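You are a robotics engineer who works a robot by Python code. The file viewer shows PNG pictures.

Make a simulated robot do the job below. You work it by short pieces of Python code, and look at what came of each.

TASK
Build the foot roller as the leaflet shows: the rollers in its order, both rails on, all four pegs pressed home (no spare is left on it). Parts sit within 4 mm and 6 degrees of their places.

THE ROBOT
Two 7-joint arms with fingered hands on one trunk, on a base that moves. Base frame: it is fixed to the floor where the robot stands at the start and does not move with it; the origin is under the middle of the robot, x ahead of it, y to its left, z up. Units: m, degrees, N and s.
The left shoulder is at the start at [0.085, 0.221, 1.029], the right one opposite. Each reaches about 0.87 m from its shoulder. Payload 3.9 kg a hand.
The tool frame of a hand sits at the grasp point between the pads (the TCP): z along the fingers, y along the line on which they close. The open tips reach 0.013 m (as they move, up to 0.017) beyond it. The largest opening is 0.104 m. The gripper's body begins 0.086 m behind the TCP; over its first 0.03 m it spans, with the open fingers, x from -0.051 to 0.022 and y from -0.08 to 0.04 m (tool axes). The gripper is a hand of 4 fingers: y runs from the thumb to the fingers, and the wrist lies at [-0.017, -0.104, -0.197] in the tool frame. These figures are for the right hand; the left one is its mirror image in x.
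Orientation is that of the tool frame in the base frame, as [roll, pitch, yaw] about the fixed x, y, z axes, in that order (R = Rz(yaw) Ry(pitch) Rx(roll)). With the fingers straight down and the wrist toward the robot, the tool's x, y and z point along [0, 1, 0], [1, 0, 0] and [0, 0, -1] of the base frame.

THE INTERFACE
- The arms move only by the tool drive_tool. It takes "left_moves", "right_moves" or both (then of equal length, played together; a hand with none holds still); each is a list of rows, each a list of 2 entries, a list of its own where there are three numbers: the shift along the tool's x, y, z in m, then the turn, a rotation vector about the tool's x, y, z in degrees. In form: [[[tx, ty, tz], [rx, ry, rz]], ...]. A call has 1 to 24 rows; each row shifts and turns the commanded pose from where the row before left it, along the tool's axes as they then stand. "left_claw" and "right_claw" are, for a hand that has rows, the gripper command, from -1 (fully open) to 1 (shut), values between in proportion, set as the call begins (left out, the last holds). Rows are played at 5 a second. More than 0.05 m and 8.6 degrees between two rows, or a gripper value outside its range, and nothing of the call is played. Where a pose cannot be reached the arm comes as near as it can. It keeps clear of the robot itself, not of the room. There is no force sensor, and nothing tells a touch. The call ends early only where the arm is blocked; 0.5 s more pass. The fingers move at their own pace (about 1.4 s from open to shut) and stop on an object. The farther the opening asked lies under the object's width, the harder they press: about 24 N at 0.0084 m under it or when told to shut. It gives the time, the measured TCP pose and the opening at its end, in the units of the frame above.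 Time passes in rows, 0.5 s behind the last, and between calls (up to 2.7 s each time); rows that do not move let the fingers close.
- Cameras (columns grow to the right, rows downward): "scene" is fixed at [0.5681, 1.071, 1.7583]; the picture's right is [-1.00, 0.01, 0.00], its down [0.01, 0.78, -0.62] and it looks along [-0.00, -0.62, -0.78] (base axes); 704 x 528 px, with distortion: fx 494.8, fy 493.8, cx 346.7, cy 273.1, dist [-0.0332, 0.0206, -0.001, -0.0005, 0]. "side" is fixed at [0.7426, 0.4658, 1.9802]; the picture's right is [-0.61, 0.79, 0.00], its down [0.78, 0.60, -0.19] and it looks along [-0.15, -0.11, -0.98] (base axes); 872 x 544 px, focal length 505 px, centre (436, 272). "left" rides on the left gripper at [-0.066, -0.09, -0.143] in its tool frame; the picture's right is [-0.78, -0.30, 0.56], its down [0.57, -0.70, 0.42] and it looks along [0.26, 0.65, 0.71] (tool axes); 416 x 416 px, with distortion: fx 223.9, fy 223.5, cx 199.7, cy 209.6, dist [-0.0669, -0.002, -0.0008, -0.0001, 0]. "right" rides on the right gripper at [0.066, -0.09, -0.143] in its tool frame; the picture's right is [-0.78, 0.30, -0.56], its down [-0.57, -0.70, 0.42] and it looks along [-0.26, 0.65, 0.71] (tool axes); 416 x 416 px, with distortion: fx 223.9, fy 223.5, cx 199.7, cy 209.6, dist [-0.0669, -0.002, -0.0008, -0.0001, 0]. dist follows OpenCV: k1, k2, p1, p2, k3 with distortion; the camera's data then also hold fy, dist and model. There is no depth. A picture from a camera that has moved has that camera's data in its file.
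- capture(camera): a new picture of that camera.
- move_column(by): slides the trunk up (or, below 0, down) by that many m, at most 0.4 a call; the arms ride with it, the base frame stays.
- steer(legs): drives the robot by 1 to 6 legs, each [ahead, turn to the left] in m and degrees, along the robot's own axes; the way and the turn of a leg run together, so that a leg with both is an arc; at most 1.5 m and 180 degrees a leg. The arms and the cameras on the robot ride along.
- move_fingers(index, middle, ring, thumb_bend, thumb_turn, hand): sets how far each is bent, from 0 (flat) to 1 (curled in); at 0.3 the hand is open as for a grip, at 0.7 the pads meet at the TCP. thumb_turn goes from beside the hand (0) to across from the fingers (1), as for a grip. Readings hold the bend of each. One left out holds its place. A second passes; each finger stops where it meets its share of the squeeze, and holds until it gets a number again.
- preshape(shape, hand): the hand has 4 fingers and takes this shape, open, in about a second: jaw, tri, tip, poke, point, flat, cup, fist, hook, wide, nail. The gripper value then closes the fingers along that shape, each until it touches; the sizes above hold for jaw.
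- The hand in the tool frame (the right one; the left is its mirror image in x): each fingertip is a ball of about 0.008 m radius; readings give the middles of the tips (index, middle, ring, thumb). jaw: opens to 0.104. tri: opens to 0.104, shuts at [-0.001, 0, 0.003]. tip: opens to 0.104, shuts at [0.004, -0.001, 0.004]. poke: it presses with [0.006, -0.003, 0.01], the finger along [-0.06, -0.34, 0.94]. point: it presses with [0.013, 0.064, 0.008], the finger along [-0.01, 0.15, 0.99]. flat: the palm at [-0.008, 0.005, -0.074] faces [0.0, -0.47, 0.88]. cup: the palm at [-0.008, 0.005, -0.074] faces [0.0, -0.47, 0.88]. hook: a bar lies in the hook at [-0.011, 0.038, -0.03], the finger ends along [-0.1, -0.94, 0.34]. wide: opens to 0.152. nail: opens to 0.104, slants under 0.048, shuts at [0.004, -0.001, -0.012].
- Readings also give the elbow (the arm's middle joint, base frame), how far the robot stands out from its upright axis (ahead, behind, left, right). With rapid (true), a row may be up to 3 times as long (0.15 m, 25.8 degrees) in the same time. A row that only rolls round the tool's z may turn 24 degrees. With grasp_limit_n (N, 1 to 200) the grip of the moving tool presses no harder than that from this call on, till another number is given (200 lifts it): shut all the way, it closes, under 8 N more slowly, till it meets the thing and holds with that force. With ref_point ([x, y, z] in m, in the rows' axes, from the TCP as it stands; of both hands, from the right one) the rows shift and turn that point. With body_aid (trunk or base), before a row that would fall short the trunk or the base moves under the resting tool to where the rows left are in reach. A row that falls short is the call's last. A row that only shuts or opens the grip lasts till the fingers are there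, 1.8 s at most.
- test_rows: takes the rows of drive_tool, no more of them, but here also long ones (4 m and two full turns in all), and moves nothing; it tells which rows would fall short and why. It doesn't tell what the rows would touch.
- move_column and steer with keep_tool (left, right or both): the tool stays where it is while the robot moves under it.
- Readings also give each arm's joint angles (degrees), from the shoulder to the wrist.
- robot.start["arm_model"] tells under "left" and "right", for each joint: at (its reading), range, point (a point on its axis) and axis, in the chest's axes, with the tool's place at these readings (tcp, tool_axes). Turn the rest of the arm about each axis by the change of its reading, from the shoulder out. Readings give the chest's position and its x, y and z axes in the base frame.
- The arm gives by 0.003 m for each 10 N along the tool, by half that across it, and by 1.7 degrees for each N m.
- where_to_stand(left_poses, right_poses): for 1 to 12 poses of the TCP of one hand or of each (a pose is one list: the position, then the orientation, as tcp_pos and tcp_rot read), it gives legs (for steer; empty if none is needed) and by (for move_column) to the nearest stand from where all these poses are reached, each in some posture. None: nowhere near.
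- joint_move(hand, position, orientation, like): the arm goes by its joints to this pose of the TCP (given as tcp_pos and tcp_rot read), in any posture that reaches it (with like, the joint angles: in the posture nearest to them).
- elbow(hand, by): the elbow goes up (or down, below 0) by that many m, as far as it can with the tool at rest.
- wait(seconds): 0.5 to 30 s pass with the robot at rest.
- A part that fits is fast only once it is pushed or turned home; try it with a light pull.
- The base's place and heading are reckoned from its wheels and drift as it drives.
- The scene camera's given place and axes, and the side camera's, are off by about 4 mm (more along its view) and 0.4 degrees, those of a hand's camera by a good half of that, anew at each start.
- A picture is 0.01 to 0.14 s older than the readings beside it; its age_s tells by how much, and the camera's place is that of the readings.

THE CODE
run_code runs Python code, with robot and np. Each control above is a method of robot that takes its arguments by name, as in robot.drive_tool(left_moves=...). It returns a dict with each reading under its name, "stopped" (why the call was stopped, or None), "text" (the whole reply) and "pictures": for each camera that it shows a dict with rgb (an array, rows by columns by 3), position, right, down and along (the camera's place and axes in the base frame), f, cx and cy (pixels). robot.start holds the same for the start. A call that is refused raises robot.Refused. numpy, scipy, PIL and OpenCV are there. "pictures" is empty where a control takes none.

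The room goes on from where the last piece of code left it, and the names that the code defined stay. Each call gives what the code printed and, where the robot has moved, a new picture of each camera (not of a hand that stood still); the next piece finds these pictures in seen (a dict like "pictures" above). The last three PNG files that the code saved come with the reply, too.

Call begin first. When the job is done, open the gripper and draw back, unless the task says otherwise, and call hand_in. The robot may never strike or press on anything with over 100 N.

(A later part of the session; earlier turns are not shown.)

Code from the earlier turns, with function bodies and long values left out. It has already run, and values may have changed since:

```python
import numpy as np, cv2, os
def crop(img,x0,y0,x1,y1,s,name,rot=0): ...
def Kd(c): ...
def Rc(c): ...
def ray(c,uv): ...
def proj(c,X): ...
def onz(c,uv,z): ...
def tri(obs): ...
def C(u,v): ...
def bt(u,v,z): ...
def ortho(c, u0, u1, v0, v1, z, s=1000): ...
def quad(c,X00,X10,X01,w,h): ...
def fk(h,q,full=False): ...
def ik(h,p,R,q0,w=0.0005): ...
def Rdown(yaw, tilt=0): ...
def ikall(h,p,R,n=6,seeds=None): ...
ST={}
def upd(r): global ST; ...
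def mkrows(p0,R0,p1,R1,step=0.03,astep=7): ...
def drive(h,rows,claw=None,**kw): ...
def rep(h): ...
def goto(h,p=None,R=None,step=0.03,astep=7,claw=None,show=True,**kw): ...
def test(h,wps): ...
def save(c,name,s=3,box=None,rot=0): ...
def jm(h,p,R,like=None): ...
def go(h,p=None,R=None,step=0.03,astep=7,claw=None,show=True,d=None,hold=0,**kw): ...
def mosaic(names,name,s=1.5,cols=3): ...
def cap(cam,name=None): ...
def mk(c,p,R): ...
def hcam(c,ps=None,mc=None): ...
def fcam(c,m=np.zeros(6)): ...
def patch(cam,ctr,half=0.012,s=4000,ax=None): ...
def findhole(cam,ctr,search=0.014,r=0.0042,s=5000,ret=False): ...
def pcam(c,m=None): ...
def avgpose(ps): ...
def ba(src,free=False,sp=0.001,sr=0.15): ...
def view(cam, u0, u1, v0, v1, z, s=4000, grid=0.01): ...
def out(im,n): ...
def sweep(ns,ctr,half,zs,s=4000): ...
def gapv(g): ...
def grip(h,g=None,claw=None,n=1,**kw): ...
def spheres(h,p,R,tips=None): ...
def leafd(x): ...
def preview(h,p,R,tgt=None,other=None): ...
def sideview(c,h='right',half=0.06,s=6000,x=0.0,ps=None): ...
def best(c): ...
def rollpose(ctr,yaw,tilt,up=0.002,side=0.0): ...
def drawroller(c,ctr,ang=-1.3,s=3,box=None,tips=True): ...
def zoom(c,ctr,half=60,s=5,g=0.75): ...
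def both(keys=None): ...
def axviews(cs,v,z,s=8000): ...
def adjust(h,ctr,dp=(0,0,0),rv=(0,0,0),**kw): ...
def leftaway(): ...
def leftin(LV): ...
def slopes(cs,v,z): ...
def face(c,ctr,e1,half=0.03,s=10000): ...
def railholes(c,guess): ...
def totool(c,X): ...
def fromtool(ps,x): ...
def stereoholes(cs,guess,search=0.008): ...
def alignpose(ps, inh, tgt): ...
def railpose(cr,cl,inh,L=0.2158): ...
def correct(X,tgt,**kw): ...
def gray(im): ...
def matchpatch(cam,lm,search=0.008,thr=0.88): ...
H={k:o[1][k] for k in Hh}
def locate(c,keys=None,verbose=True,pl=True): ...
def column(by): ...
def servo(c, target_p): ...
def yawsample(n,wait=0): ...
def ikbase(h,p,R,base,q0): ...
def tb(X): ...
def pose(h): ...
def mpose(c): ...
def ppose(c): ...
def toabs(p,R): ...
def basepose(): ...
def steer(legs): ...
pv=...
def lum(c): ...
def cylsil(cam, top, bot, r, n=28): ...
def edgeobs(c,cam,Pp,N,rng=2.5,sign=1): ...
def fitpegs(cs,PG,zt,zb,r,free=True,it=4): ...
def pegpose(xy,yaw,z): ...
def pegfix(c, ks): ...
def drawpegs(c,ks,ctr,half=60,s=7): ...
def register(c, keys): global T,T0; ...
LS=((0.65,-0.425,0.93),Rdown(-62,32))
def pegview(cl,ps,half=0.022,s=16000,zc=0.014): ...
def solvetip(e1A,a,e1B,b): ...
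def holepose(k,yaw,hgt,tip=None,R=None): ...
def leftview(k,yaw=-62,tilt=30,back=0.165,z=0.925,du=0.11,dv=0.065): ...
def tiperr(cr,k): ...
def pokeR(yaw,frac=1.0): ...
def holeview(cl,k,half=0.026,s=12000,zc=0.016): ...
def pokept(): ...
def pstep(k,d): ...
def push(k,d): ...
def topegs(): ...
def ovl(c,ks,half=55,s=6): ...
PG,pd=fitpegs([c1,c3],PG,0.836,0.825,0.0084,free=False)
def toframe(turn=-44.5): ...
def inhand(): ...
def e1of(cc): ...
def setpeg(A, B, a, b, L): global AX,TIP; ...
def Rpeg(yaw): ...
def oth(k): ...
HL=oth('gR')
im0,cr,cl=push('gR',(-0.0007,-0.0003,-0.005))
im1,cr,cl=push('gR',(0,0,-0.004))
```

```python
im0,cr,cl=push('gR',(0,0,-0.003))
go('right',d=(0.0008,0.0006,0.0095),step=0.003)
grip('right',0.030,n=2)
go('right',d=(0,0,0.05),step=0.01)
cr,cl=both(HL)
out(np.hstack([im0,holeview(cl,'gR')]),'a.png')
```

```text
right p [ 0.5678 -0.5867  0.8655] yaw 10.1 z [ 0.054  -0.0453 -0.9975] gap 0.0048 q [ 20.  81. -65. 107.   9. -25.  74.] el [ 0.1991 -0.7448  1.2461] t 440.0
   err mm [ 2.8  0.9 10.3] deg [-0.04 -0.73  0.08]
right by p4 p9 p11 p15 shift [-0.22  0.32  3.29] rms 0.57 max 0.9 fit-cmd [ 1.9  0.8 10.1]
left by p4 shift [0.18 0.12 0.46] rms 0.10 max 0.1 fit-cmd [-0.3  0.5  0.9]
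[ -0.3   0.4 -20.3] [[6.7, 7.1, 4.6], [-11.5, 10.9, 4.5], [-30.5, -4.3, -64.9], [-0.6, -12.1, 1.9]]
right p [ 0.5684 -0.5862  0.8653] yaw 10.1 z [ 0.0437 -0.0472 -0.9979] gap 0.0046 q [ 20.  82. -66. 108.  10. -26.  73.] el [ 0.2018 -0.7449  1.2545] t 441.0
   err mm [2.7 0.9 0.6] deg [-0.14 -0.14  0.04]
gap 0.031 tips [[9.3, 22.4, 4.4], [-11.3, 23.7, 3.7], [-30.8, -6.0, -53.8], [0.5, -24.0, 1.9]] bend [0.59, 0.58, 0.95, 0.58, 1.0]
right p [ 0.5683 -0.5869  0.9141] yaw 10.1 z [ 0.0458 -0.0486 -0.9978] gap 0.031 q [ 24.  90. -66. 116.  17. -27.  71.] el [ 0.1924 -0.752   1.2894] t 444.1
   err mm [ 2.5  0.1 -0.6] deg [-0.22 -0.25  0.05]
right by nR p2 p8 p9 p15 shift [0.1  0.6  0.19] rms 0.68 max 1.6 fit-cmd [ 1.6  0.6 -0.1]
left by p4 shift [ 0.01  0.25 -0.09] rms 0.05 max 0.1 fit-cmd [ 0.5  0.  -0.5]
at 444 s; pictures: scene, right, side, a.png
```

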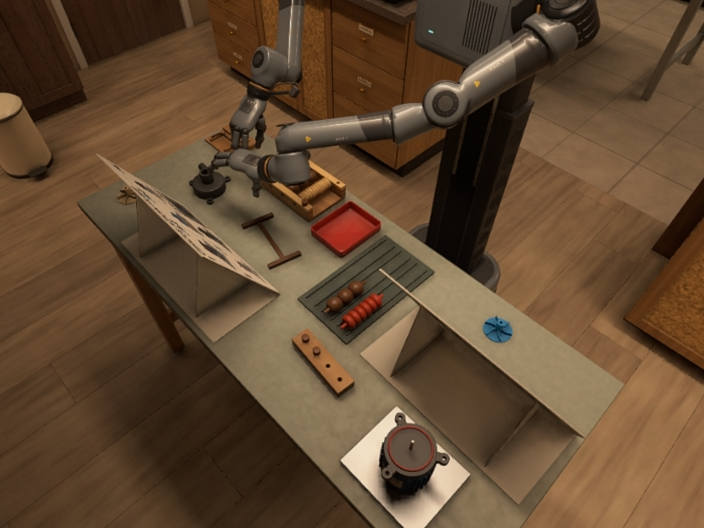

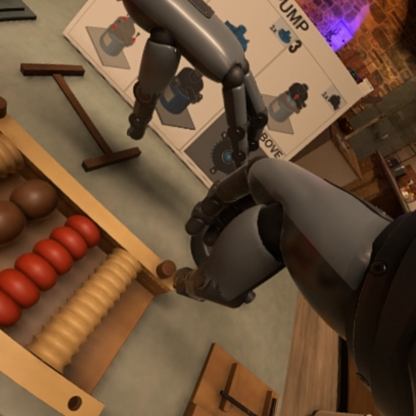

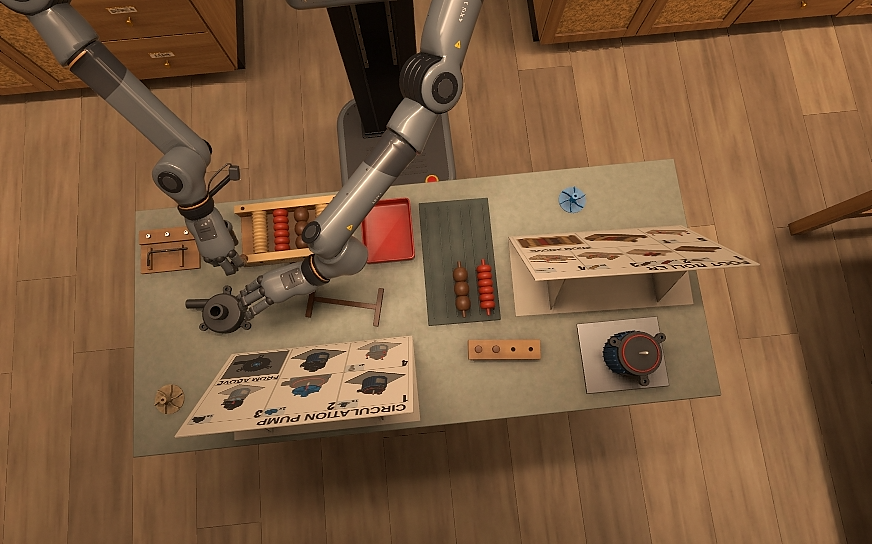

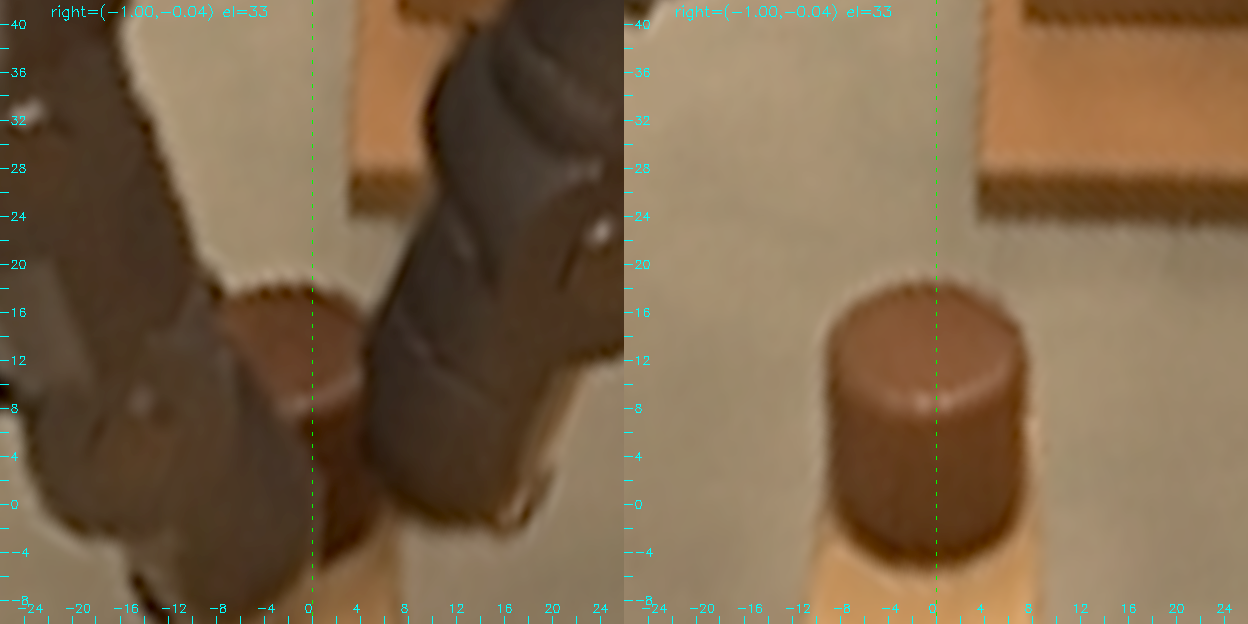

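```python
go('right',d=(-0.02,-0.02,0.04),show=False)
go('left',*LS,show=False);go('left',(0.62,-0.33,0.96),Rdown(-62,22),show=False)
topegs()
PG={k:PG[k] for k in (2,1)}
go('right',*pv[0],show=False)
go('right',*pv[1]);c1=best(cap('right','q1'))
go('right',*pv[3]);c3=best(cap('right','q3'))
out(np.hstack([ovl(c1,list(PG)),ovl(c3,list(PG))]),'a.png')
```

```text
left p [ 0.4999 -0.0308  1.0993] yaw -19.9 z [ 0.0048 -0.0073 -1.    ] gap 0.104 q [   6.   16.   -4.  144.   24. -107.    6.] el [0.1819 0.0587 1.0288] t 452.4
   err mm [-0.1 -0.8 -0.7] deg [-0.42 -0.27  0.09]
right p [ 0.5226 -0.5777  1.0378] yaw 25.2 z [ 0.0016  0.0007 -1.    ] gap 0.031 q [ 34. 115. -61. 135.  71. -20.  26.] el [ 0.1444 -0.7373  1.4102] t 453.7
   err mm [ 2.6  2.3 -2.2] deg [ 0.04 -0.09  0.19]
base [ 0.1264 -0.1731 44.6897]
left p [0.298  0.2872 1.099 ] yaw 23.9 z [ 0.0048  0.0021 -1.    ] gap 0.104 q [   6.   16.   -4.  144.   24. -108.    5.] el [0.007  0.133  1.0274] t 457.5
right p [ 0.6942 -0.0902  1.039 ] yaw 69.2 z [-0.0004  0.0039 -1.    ] gap 0.031 q [ 33. 115. -61. 135.  71. -20.  26.] el [ 0.5334 -0.47    1.4086] t 457.5
(np.float64(0.12641387639763013), np.float64(-0.1731068515958957), np.float64(44.68971675790425))
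right p [ 0.8787 -0.029   0.8986] yaw 65.0 z [-0.003  -0.0063 -1.    ] gap 0.031 q [ 42.  70. -62.  77.  90. -31. -10.] el [ 0.6146 -0.3504  1.2431] t 460.2
   err mm [-1.3  1.  -1.4] deg [-0.36  0.17 -0.01]
right p [ 0.8612 -0.0603  0.873 ] yaw 49.9 z [-0.0038  0.0009 -1.    ] gap 0.031 q [ 33.  74. -64.  86.  57. -24.  33.] el [ 0.5998 -0.3866  1.2348] t 461.2
   err mm [ 1.2 -0.3 -2. ] deg [ 0.05  0.22 -0.11]
at 461 s; pictures: scene, right, left, side, a.png
```

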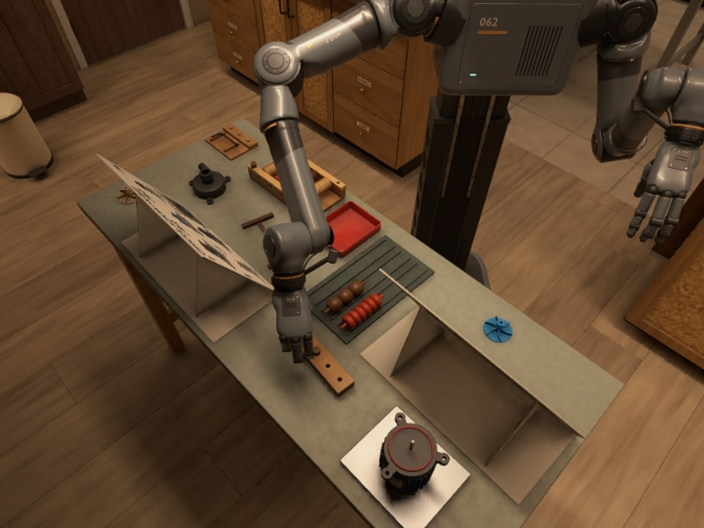

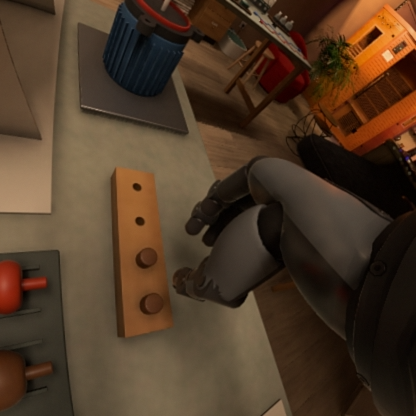

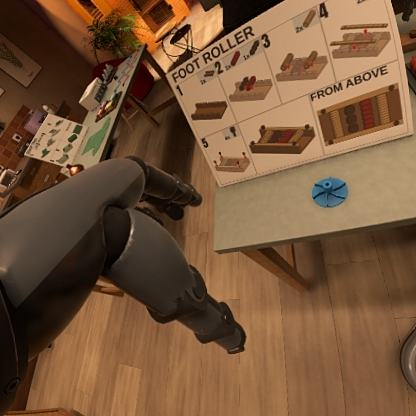

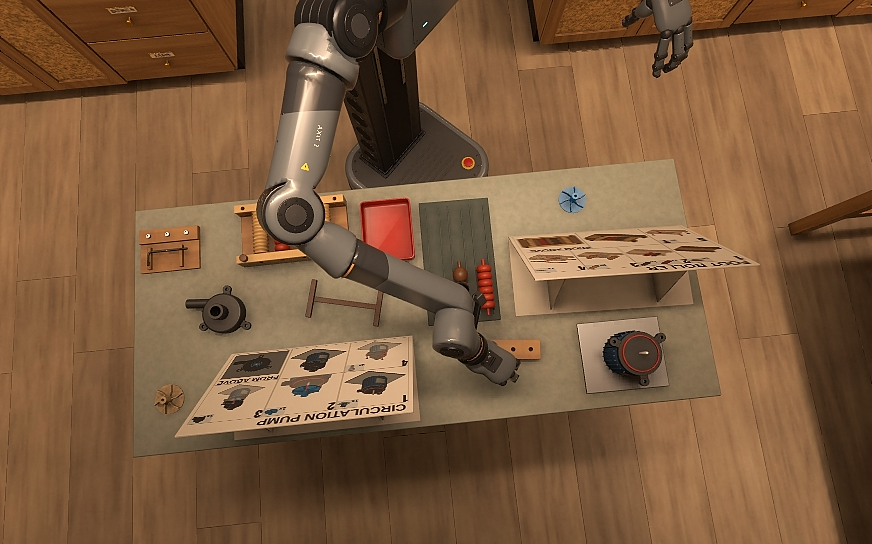

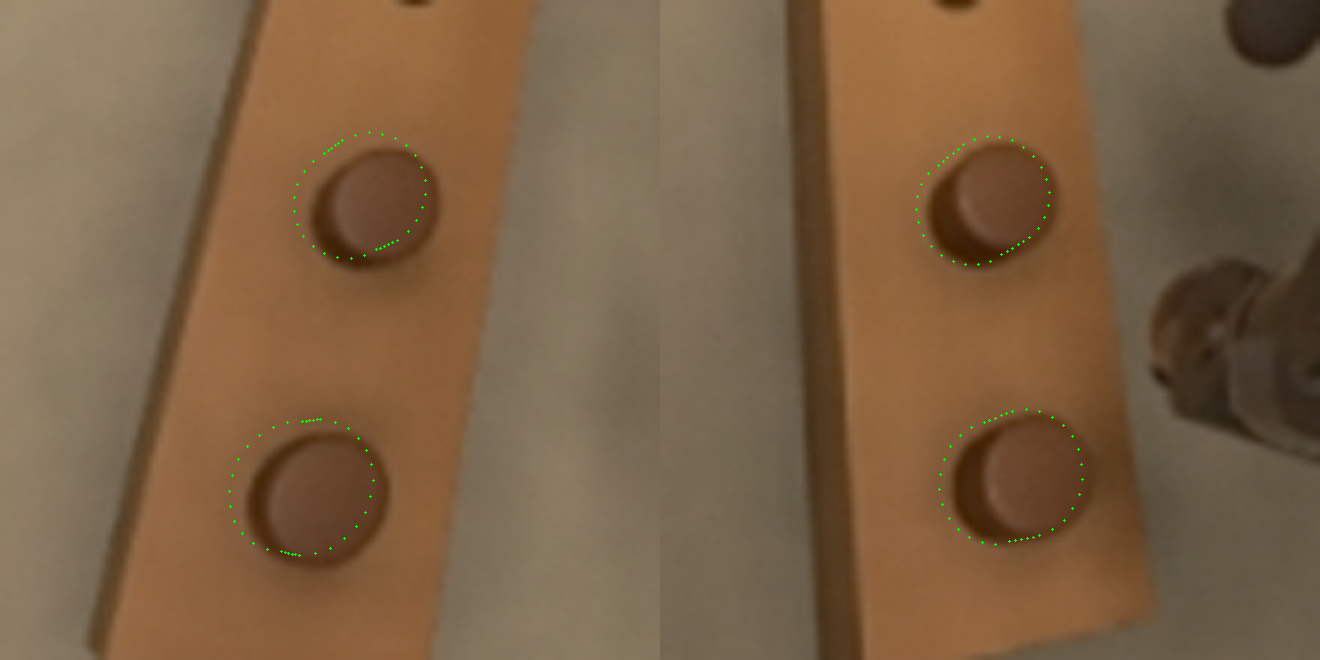

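```python
PG={k:PG[k]+[0.0016,-0.0014] for k in PG}
PG,pd=fitpegs([c1,c3],PG,0.836,0.825,0.0084,free=False)
im0=ovl(c3,list(PG))
pG,RG=pegpose(PG[2],58,0.8368)
preview('right',pG,RG)
go('right',pG+[0,0,0.035],RG,show=False)
go('right',pG+[0,0,0.02],RG,step=0.008,hold=1)
c=pegfix(cap('right'),[2])
out(np.hstack([im0,ovl(c,[2])]),'a.png')
```

```text
pegs [[0.8368, -0.051], [0.8323, -0.0905]] zt zb r [0.8358 0.8251 0.0085] cam shifts [-0.5  0.5 -0.   0.5 -0.5  0.1] rms 0.51 153
cam [ 0.73  -0.096  0.984] lowest 0.822 leaf 0.063 otherhand 0.511
right p [ 0.836  -0.0531  0.8551] yaw 57.9 z [-0.0015  0.0009 -1.    ] gap 0.031 q [ 34.  73. -67.  87.  62. -20.  23.] el [ 0.6004 -0.3839  1.2325] t 462.9
   err mm [ 0.8 -1.8 -1.7] deg [ 0.05  0.08 -0.11]
shift [ 0.54 -0.09  0.17] n 29 rms 0.82 fit-cmd [ 0.99 -1.3  -0.81]
at 463 s; pictures: scene, right, side, a.png
```

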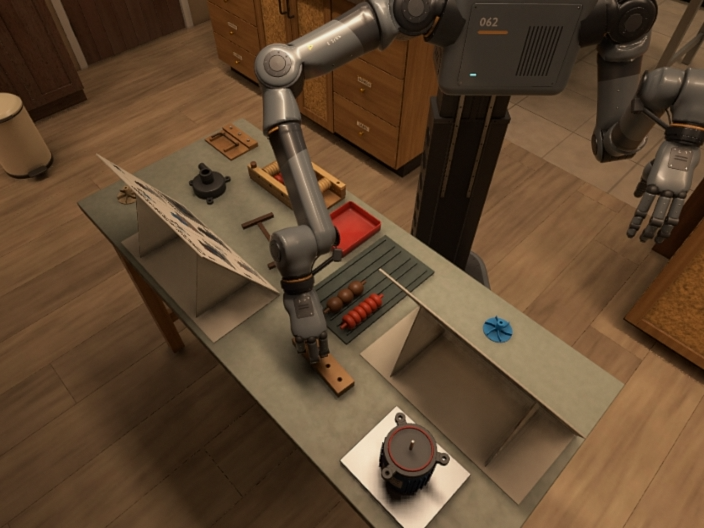

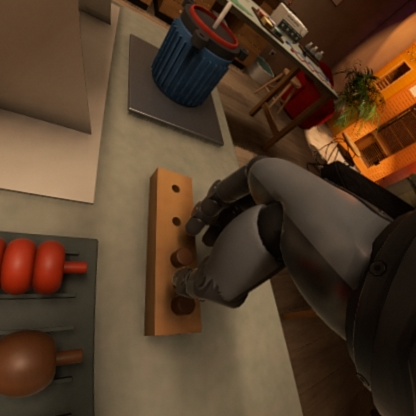

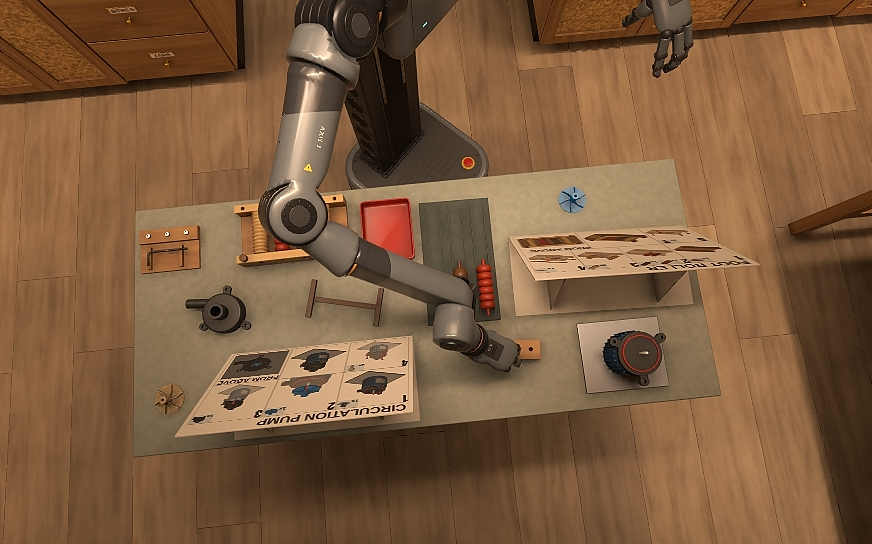

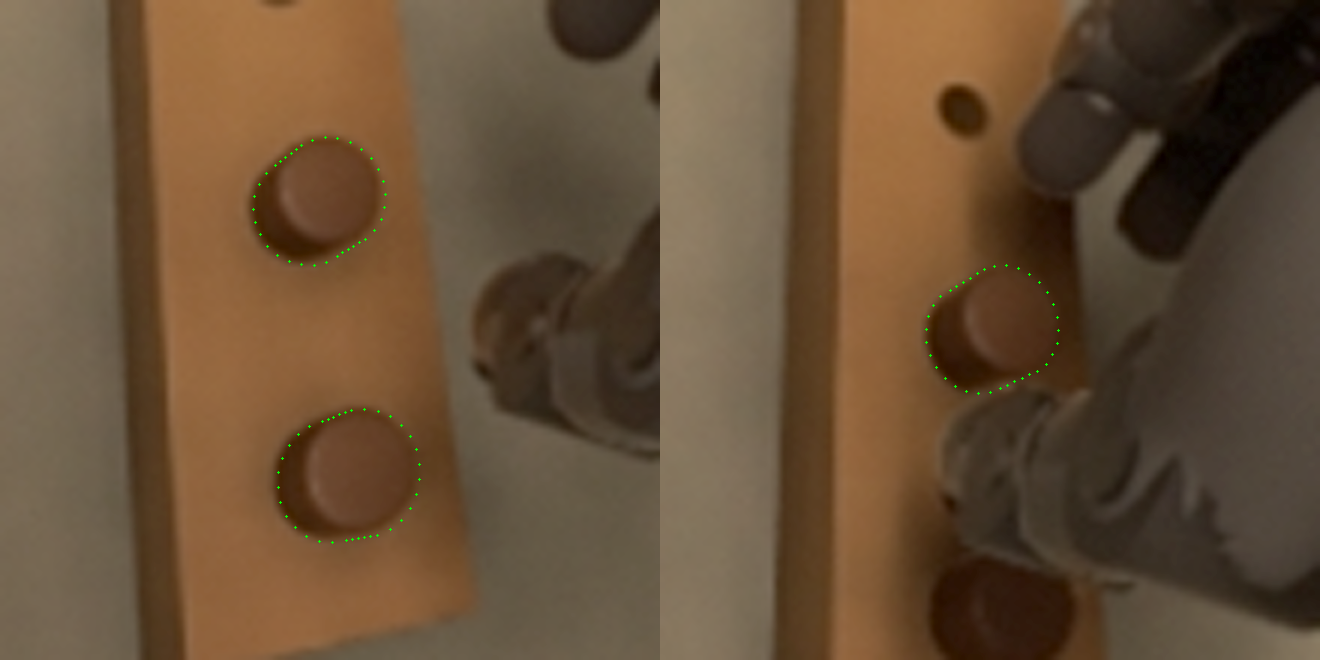

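```python
PC=np.array([-0.0021,0.0006,0]);pG,RG=pegpose(PG[2],58,0.8368)
grip('right',0.025)
go('right',servo(c,pG),step=0.004)
c=best(cap('right'));im0=ovl(c,[2])
grip('right',claw=1,grasp_limit_n=8,n=2)
c=best(cap('right'));im1=ovl(c,[2])
out(np.hstack([im0,im1]),'a.png')
assert 0.005<ST['right_finger_gap']<0.012
go('right',d=(0,0,0.012),step=0.003,show=False)
go('right',d=(0,0,0.023),step=0.006)
c=best(cap('right'));out(zoom(c,(190,262),60,6),'b.png')
```

```text
gap 0.0235 tips [[9.3, 20.1, 4.8], [-10.9, 20.1, 3.5], [-30.8, -6.0, -53.8], [-1.1, -19.8, 3.6]] bend [0.61, 0.61, 0.95, 0.61, 1.0]
right p [ 0.8337 -0.05    0.838 ] yaw 57.9 z [-0.0015  0.0009 -1.    ] gap 0.0235 q [ 33.  70. -67.  84.  61. -19.  23.] el [ 0.5986 -0.3741  1.2189] t 465.1
   err mm [ 0.  -0.8  0.4] deg [ 0.05  0.08 -0.11]
gap 0.0072 tips [[8.2, 9.6, 3.4], [-11.0, 13.3, 3.9], [-29.4, -7.0, -57.2], [0.3, -13.0, 2.0]] bend [0.68, 0.66, 0.97, 0.67, 1.0]
right p [ 0.8349 -0.0491  0.8716] yaw 57.9 z [-0.0015  0.0009 -1.    ] gap 0.0073 q [ 35.  76. -68.  90.  62. -21.  25.] el [ 0.6033 -0.3836  1.2467] t 468.7
   err mm [ 1.2 -0.  -1. ] deg [ 0.05  0.08 -0.11]
at 469 s; pictures: scene, right, side, a.png, b.png
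```

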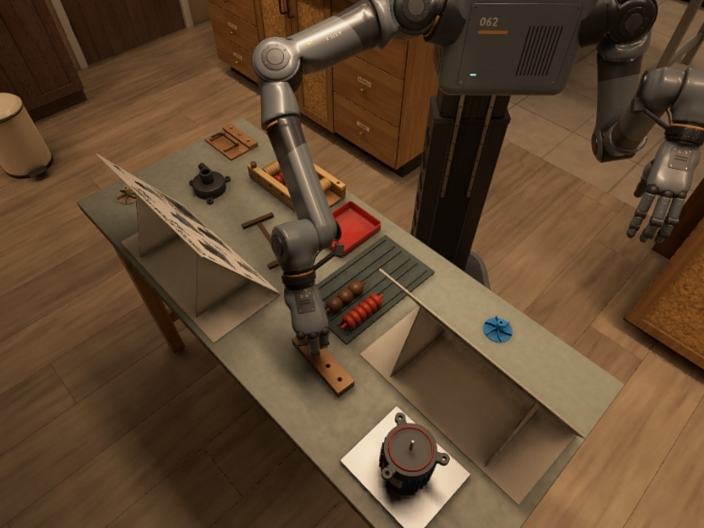

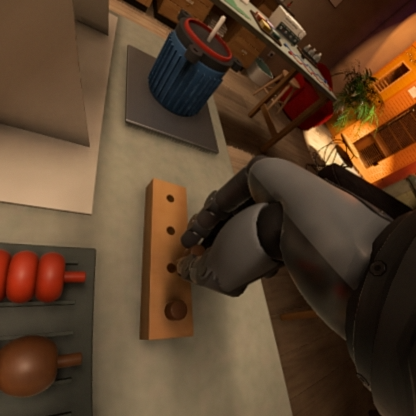

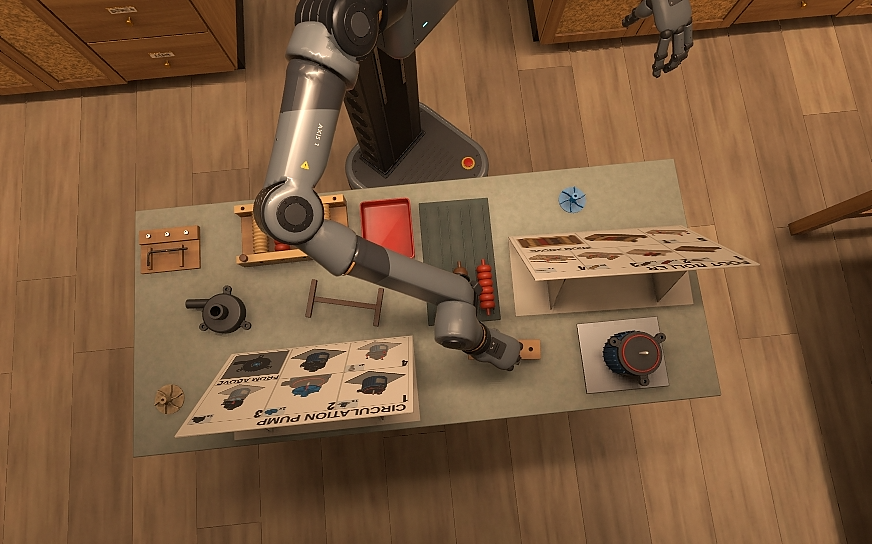

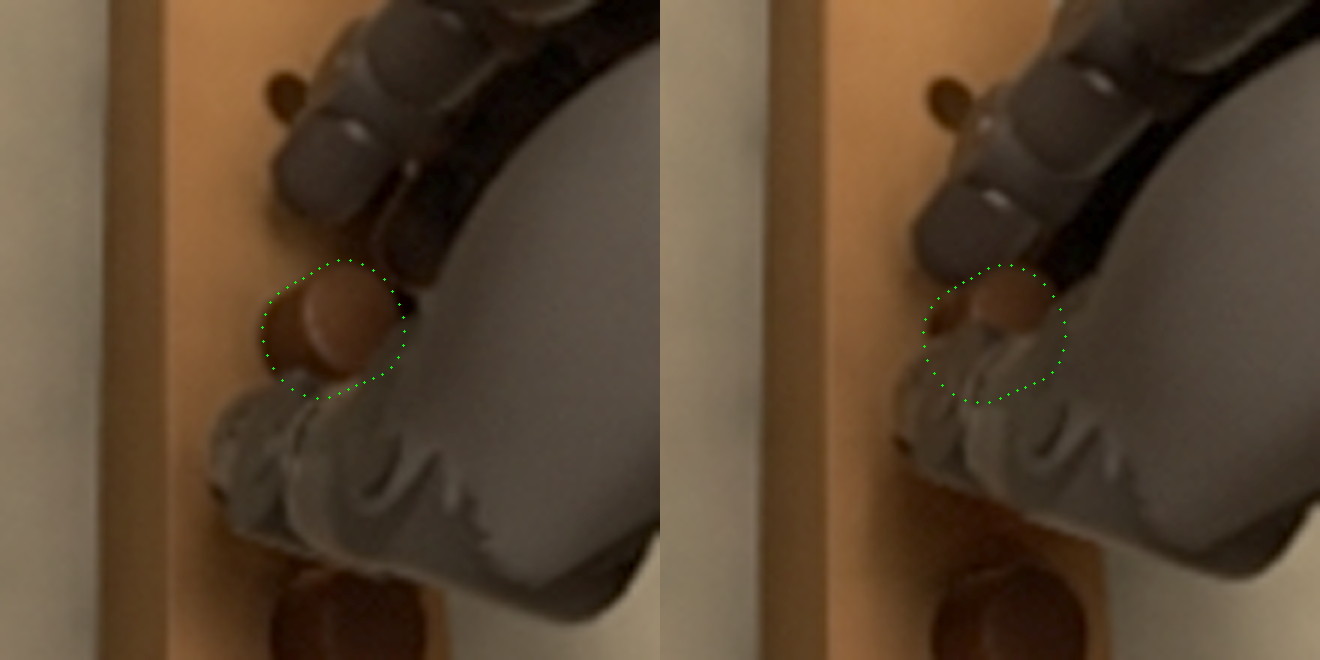

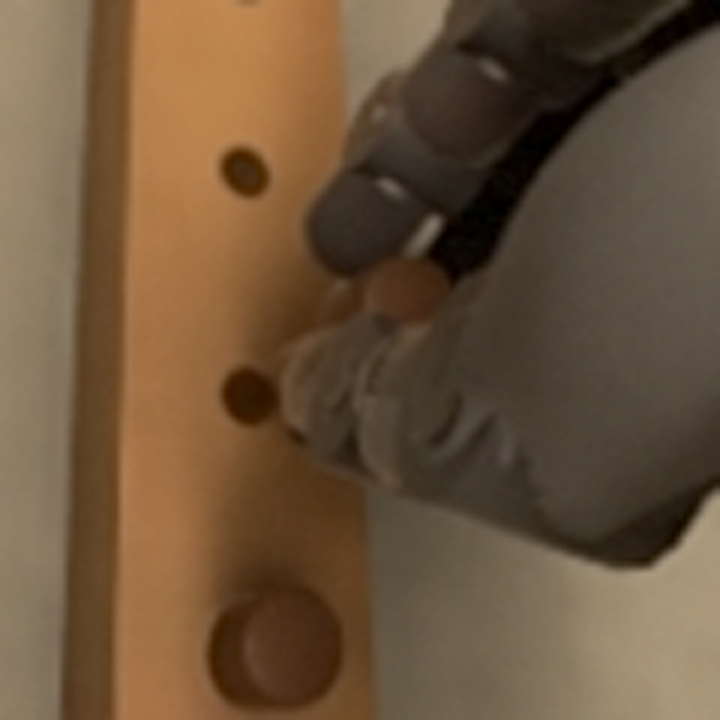

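```python
toframe()
c=cap('right');register(c,HL);print(basepose())
A,B=inhand()
```

```text
right p [ 0.703  -0.1102  0.9696] yaw 68.9 z [ 0.  0. -1.] gap 0.009 q [ 26. 108. -66. 128.  49. -13.  39.] el [ 0.5502 -0.4658  1.3782] t 471.4
   err mm [ 3.  -0.2 -0.4] deg [ 0.   -0.   -0.11]
base [ 0.0622 -0.2412  0.2897]
left p [ 0.5024 -0.0295  1.0977] yaw -20.1 z [ 0.0039  0.0004 -1.    ] gap 0.104 q [   6.   16.   -4.  144.   24. -108.    5.] el [0.187  0.0585 1.0292] t 474.7
right p [ 0.5137 -0.5966  0.9705] yaw 24.7 z [ 0.0009  0.0023 -1.    ] gap 0.0087 q [ 26. 108. -66. 128.  49. -13.  38.] el [ 0.1581 -0.7462  1.3807] t 474.7
(np.float64(0.062189278835479075), np.float64(-0.24119687339042697), np.float64(0.28971675790424456))
register by ['nR', 'p0', 'p1', 'p2', 'p3', 'p4', 'p5', 'p6', 'p7', 'p8', 'p9', 'p10', 'p13', 'p15'] shift mm [-0.9 -1.6] yaw 0.0 dz -0.3 rms 0.23
(np.float64(0.06129311044330449), np.float64(-0.24278194551397986), np.float64(0.2932972855318141))
right p [ 0.5414 -0.4885  0.955 ] yaw 10.2 z [-0.0003  0.0017 -1.    ] gap 0.0087 q [ 24.  86. -60. 131.  24. -44.  70.] el [ 0.2048 -0.749   1.2764] t 476.0
   err mm [1.4 1.5 0. ] deg [0.1  0.02 0.19]
left p [ 0.6488 -0.4259  0.9308] yaw -62.0 z [ 0.2522 -0.4661 -0.848 ] gap 0.104 q [ 35.  10. -51.  78.  50. -23. -18.] el [ 0.318  -0.0107  1.0792] t 480.7
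   err mm [-1.2 -0.9  0.8] deg [ 0.09 -0.18  0.09]
right by p3 p5 p6 p7 p8 p9 p13 shift [ 0.25  0.54 -0.2 ] rms 0.25 max 0.5 fit-cmd [-0.1  1.3 -0.8]
left by p1 p3 p11 shift [0.05 0.57 1.15] rms 0.38 max 0.6 fit-cmd [-0.4 -0.   1.5]
right-hand axis in tool [ 0.063 -0.998 -0.   ] view dir in tool [-0.933 -0.059  0.355]
right p [ 0.5414 -0.4896  0.9543] yaw 75.4 z [ 0.0017 -0.0004 -1.    ] gap 0.0088 q [ 48.  86. -69. 115. 113. -40. -53.] el [ 0.2472 -0.7341  1.3161] t 483.2
   err mm [ 1.4  0.4 -0.7] deg [-0.03 -0.1   0.39]
right by nL nR p5 p11 p15 shift [0.21 0.7  0.3 ] rms 0.28 max 0.4 fit-cmd [ 0.2  1.4 -0. ]
left by p1 p3 p11 shift [0.21 1.1  1.43] rms 0.36 max 0.6 fit-cmd [-0.2  0.9  1.9]
right-hand axis in tool [ 0.932 -0.362 -0.   ] view dir in tool [-0.338 -0.873  0.352]
at 483 s; pictures: scene, right, left, side, a.png
```

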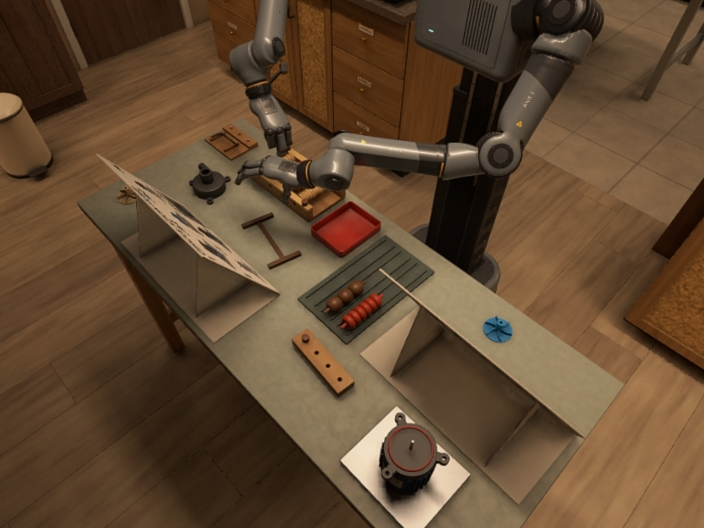

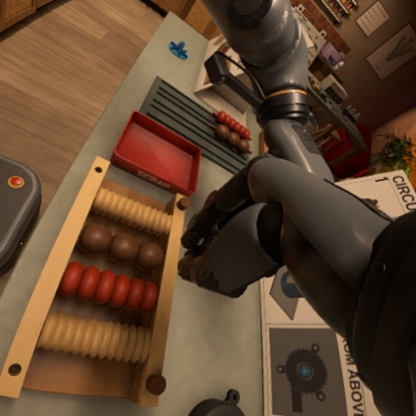

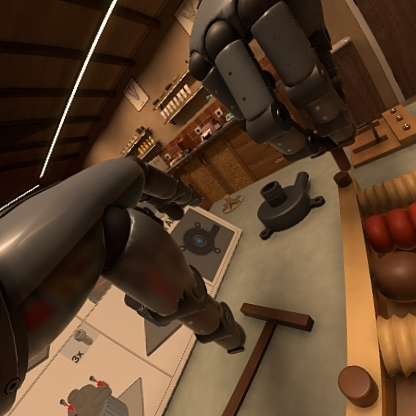

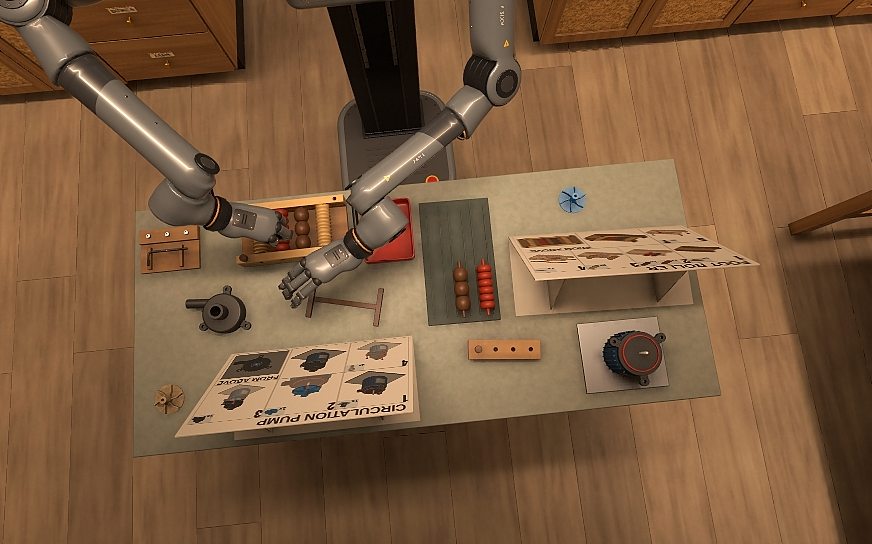

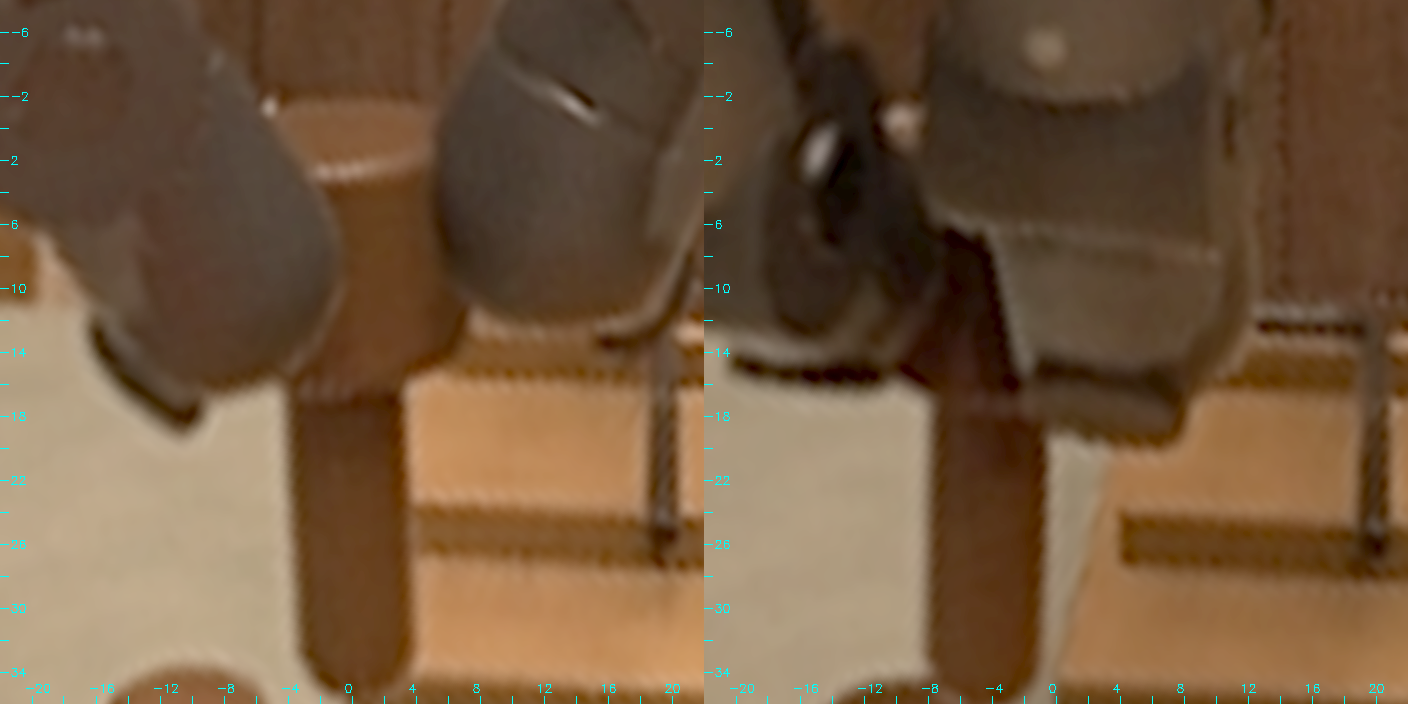

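```python
setpeg(A,B,[(18,347.5),(32,356.5)],[(20,285.5),(32,279.5)],34.7)
for k in ['nL','nR']:
    for yaw in (10,30):
        pI,RI=holepose(k,yaw,0.003,R=Rpeg(yaw))
        LVk=(H[k]*[1,1,0]+[0.10,0.075,0.925],Rdown(-72,30))
        print(k,yaw);preview('left',*LVk,H[k],other=(pI,RI))
        test('right',[(pI+[0,0,0.03],RI),(pI-[0,0,0.035],RI)])
```

```text
TIP [-5.2089 -0.753  34.7   ] AX [-0.0503 -0.0434  0.9978] 3.806149373342687
nL 10
cam [ 0.438 -0.181  1.002] lowest 0.884 leaf 0.160 otherhand 0.048 px [[349.0, 216.0]] dist 0.246
every row is in reach
right fingertips at the last pose, as now bent (base frame): [[0.577, 0.048, 0.85], [0.593, 0.04, 0.851], [0.599, 0.012, 0.916], [0.569, 0.027, 0.85]]
nL 30
cam [ 0.438 -0.181  1.002] lowest 0.884 leaf 0.160 otherhand 0.044 px [[349.0, 216.0]] dist 0.246
every row is in reach
right fingertips at the last pose, as now bent (base frame): [[0.572, 0.047, 0.85], [0.59, 0.044, 0.851], [0.606, 0.02, 0.916], [0.573, 0.023, 0.85]]
nR 10
cam [ 0.438 -0.398  1.002] lowest 0.884 leaf 0.218 otherhand 0.048 px [[349.0, 216.0]] dist 0.246
every row is in reach
right fingertips at the last pose, as now bent (base frame): [[0.725, -0.109, 0.85], [0.742, -0.117, 0.85], [0.748, -0.146, 0.915], [0.718, -0.131, 0.85]]
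nR 30
cam [ 0.438 -0.398  1.002] lowest 0.884 leaf 0.218 otherhand 0.044 px [[349.0, 216.0]] dist 0.246
every row is in reach
right fingertips at the last pose, as now bent (base frame): [[0.721, -0.111, 0.85], [0.739, -0.113, 0.85], [0.755, -0.138, 0.915], [0.721, -0.134, 0.85]]
at 483 s; pictures: scene, side
```

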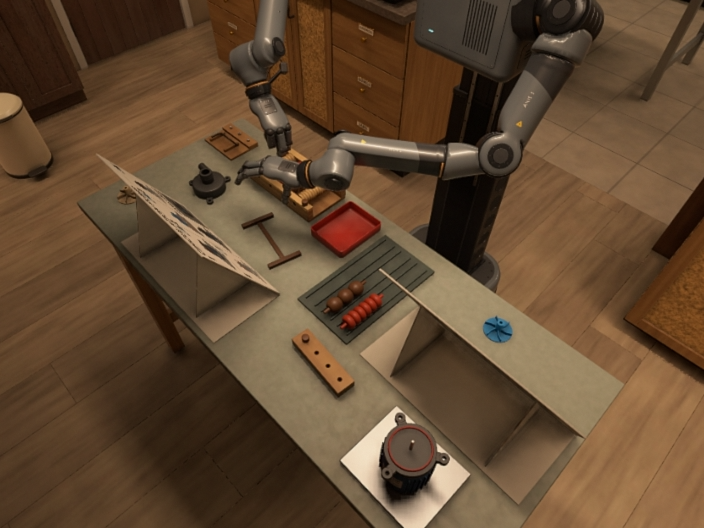

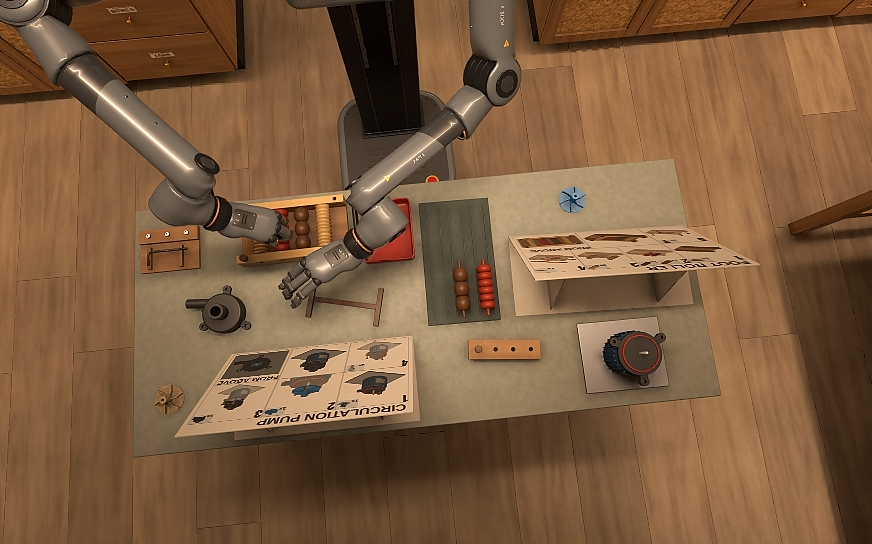

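```python
def aim(k,yaw=10):
    global pI,RI
    pI,RI=holepose(k,yaw,0.003,R=Rpeg(yaw))
    go('right',pI+[0,0,0.06],RI,show=False)
    go('right',pI+[0,0,0.03],RI)
    go('left',H[k]*[1,1,0]+[0.10,0.075,0.925],Rdown(-72,30))
    cr,cl=both(HL);print(tiperr(cr,k))
    imh=holeview(cl,k,zc=0.02)
    go('right',servo(cr,pI+[0,0,0.002]),step=0.008,hold=1)
    cr,cl=both(oth(k));print(tiperr(cr,k))
    out(np.hstack([holeview(cl,k),zoom(cr,H[k],39,8)]),'a.png');return cr,cl
cr,cl=aim('nR')
```

```text
right p [ 0.4458 -0.5897  0.9162] yaw 9.9 z [ 0.0322  0.0588 -0.9978] gap 0.0077 q [-34. 102. -22. 123. -23. -13. 111.] el [ 0.1201 -0.7533  1.3439] t 487.1
   err mm [ 0.7 -1.1 -2.4] deg [ 0.1   0.11 -0.06]
left p [ 0.5472 -0.5181  0.9269] yaw -72.0 z [ 0.1513 -0.4734 -0.8678] gap 0.104 q [ 32.   2. -58.  80.  41. -28. -15.] el [ 0.2937 -0.0525  1.0649] t 488.6
   err mm [ 0.8 -1.2  1.9] deg [ 0.16  0.16 -0.11]
right by nR p3 p5 p6 p8 p9 p12 p15 shift [-0.31 -0.1  -0.3 ] rms 0.25 max 0.5 fit-cmd [-0.4 -0.9 -1.9]
left by nR p4 p11 p15 shift [-1.13  0.22  0.91] rms 0.43 max 0.9 fit-cmd [-1.  -0.6  2.2]
[-0.4397 -0.9212 31.0887]
right p [ 0.445  -0.5873  0.892 ] yaw 9.8 z [ 0.0323  0.0587 -0.9978] gap 0.0077 q [-24.  96. -33. 121. -20. -15. 103.] el [ 0.1139 -0.7565  1.3148] t 489.8
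   err mm [-0.5  0.4 -0.5] deg [ 0.1   0.11 -0.16]
right by p3 p4 p5 p8 p9 p12 p15 shift [-0.08 -0.36 -0.3 ] rms 0.33 max 0.6 fit-cmd [-0.1 -0.2 -0.8]
left by p4 p11 p15 shift [-0.73  0.42  0.23] rms 0.70 max 1.3 fit-cmd [-0.8 -0.3  1.4]
[0.2015 0.6959 6.0982]
at 490 s; pictures: scene, right, left, side, a.png
```

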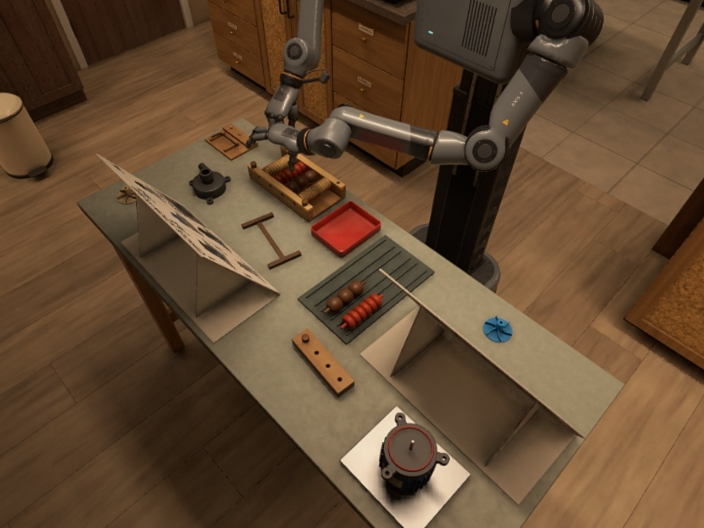

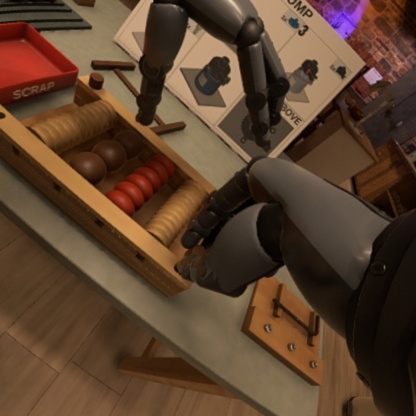

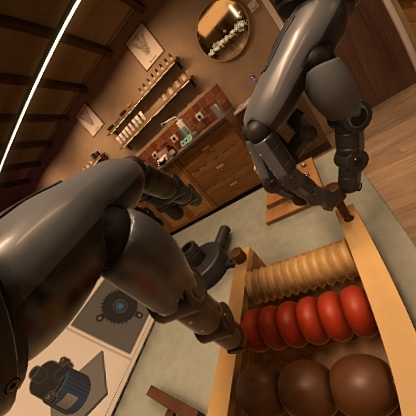

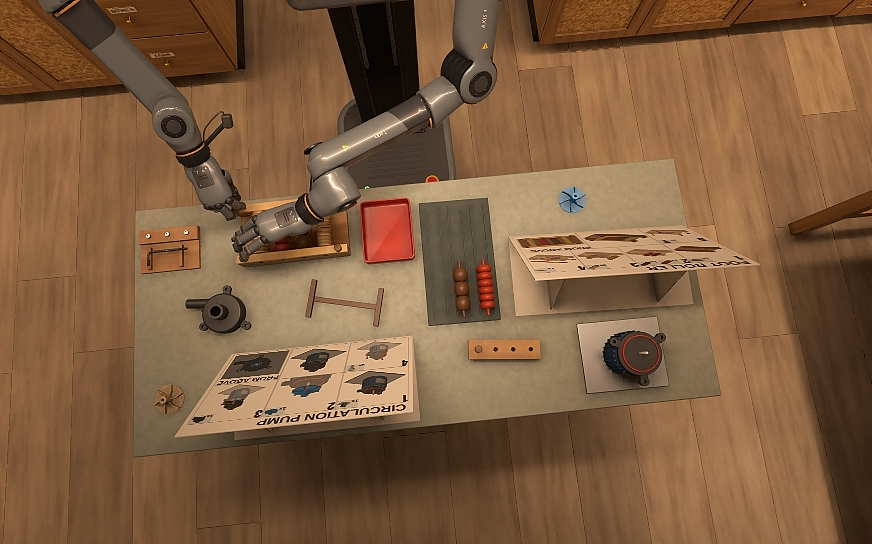

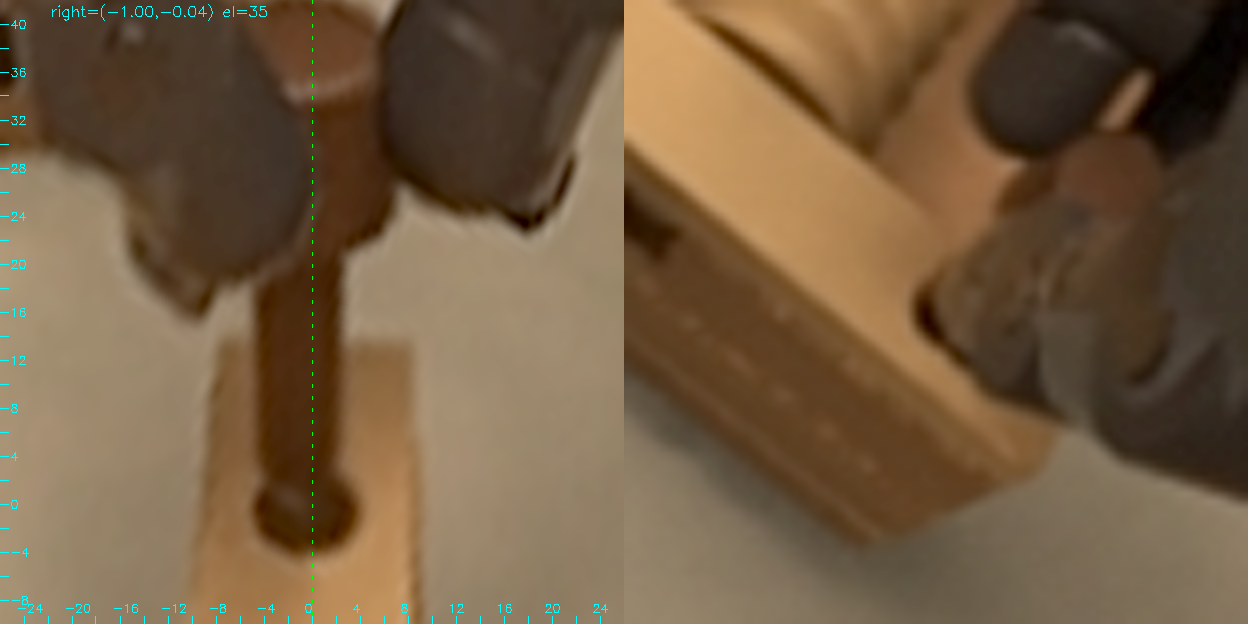

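```python
HL=oth('nR')
im0,cr,cl=push('nR',(-0.0009,-0.0005,-0.004))
im1,cr,cl=push('nR',(0,0,-0.005))
out(np.hstack([im0,im1]),'a.png')
```

```text
right p [ 0.4469 -0.5884  0.8882] yaw 9.8 z [ 0.0323  0.0587 -0.9978] gap 0.0077 q [-23.  95. -34. 120. -20. -15. 102.] el [ 0.1133 -0.7603  1.3123] t 490.8
   err mm [ 2.3 -0.2 -0.3] deg [ 0.1   0.11 -0.16]
right by p3 p4 p5 p8 p9 p12 p15 shift [-0.02 -0.07  0.  ] rms 0.33 max 0.8 fit-cmd [ 1.2 -0.3 -0.4]
left by p4 p11 p15 shift [-0.68  0.44  0.25] rms 0.69 max 1.3 fit-cmd [-0.7 -0.4  1.4]
[0.6 0.2 2.5] [[7.7, 8.8, 3.1], [-10.9, 13.0, 3.6], [-30.3, -4.0, -64.4], [-0.1, -12.4, 3.2]]
right p [ 0.4447 -0.5881  0.8843] yaw 9.8 z [ 0.0323  0.0587 -0.9978] gap 0.0077 q [-22.  94. -35. 120. -20. -15. 102.] el [ 0.1095 -0.755   1.3064] t 492.0
   err mm [0.1 0.1 0.8] deg [ 0.1   0.11 -0.16]
right by p3 p4 p5 p8 p9 p12 p15 shift [-0.3  -0.19 -0.01] rms 0.35 max 0.8 fit-cmd [ 0.1 -0.2  0.5]
left by p4 p11 p15 shift [-0.69  0.4   0.27] rms 0.68 max 1.3 fit-cmd [-0.7 -0.4  1.4]
[-0.5  0.2 -1.6] [[7.2, 7.9, 4.0], [-10.9, 13.0, 3.6], [-30.3, -4.0, -64.4], [-0.1, -12.4, 3.2]]
at 492 s; pictures: scene, right, side, a.png
```

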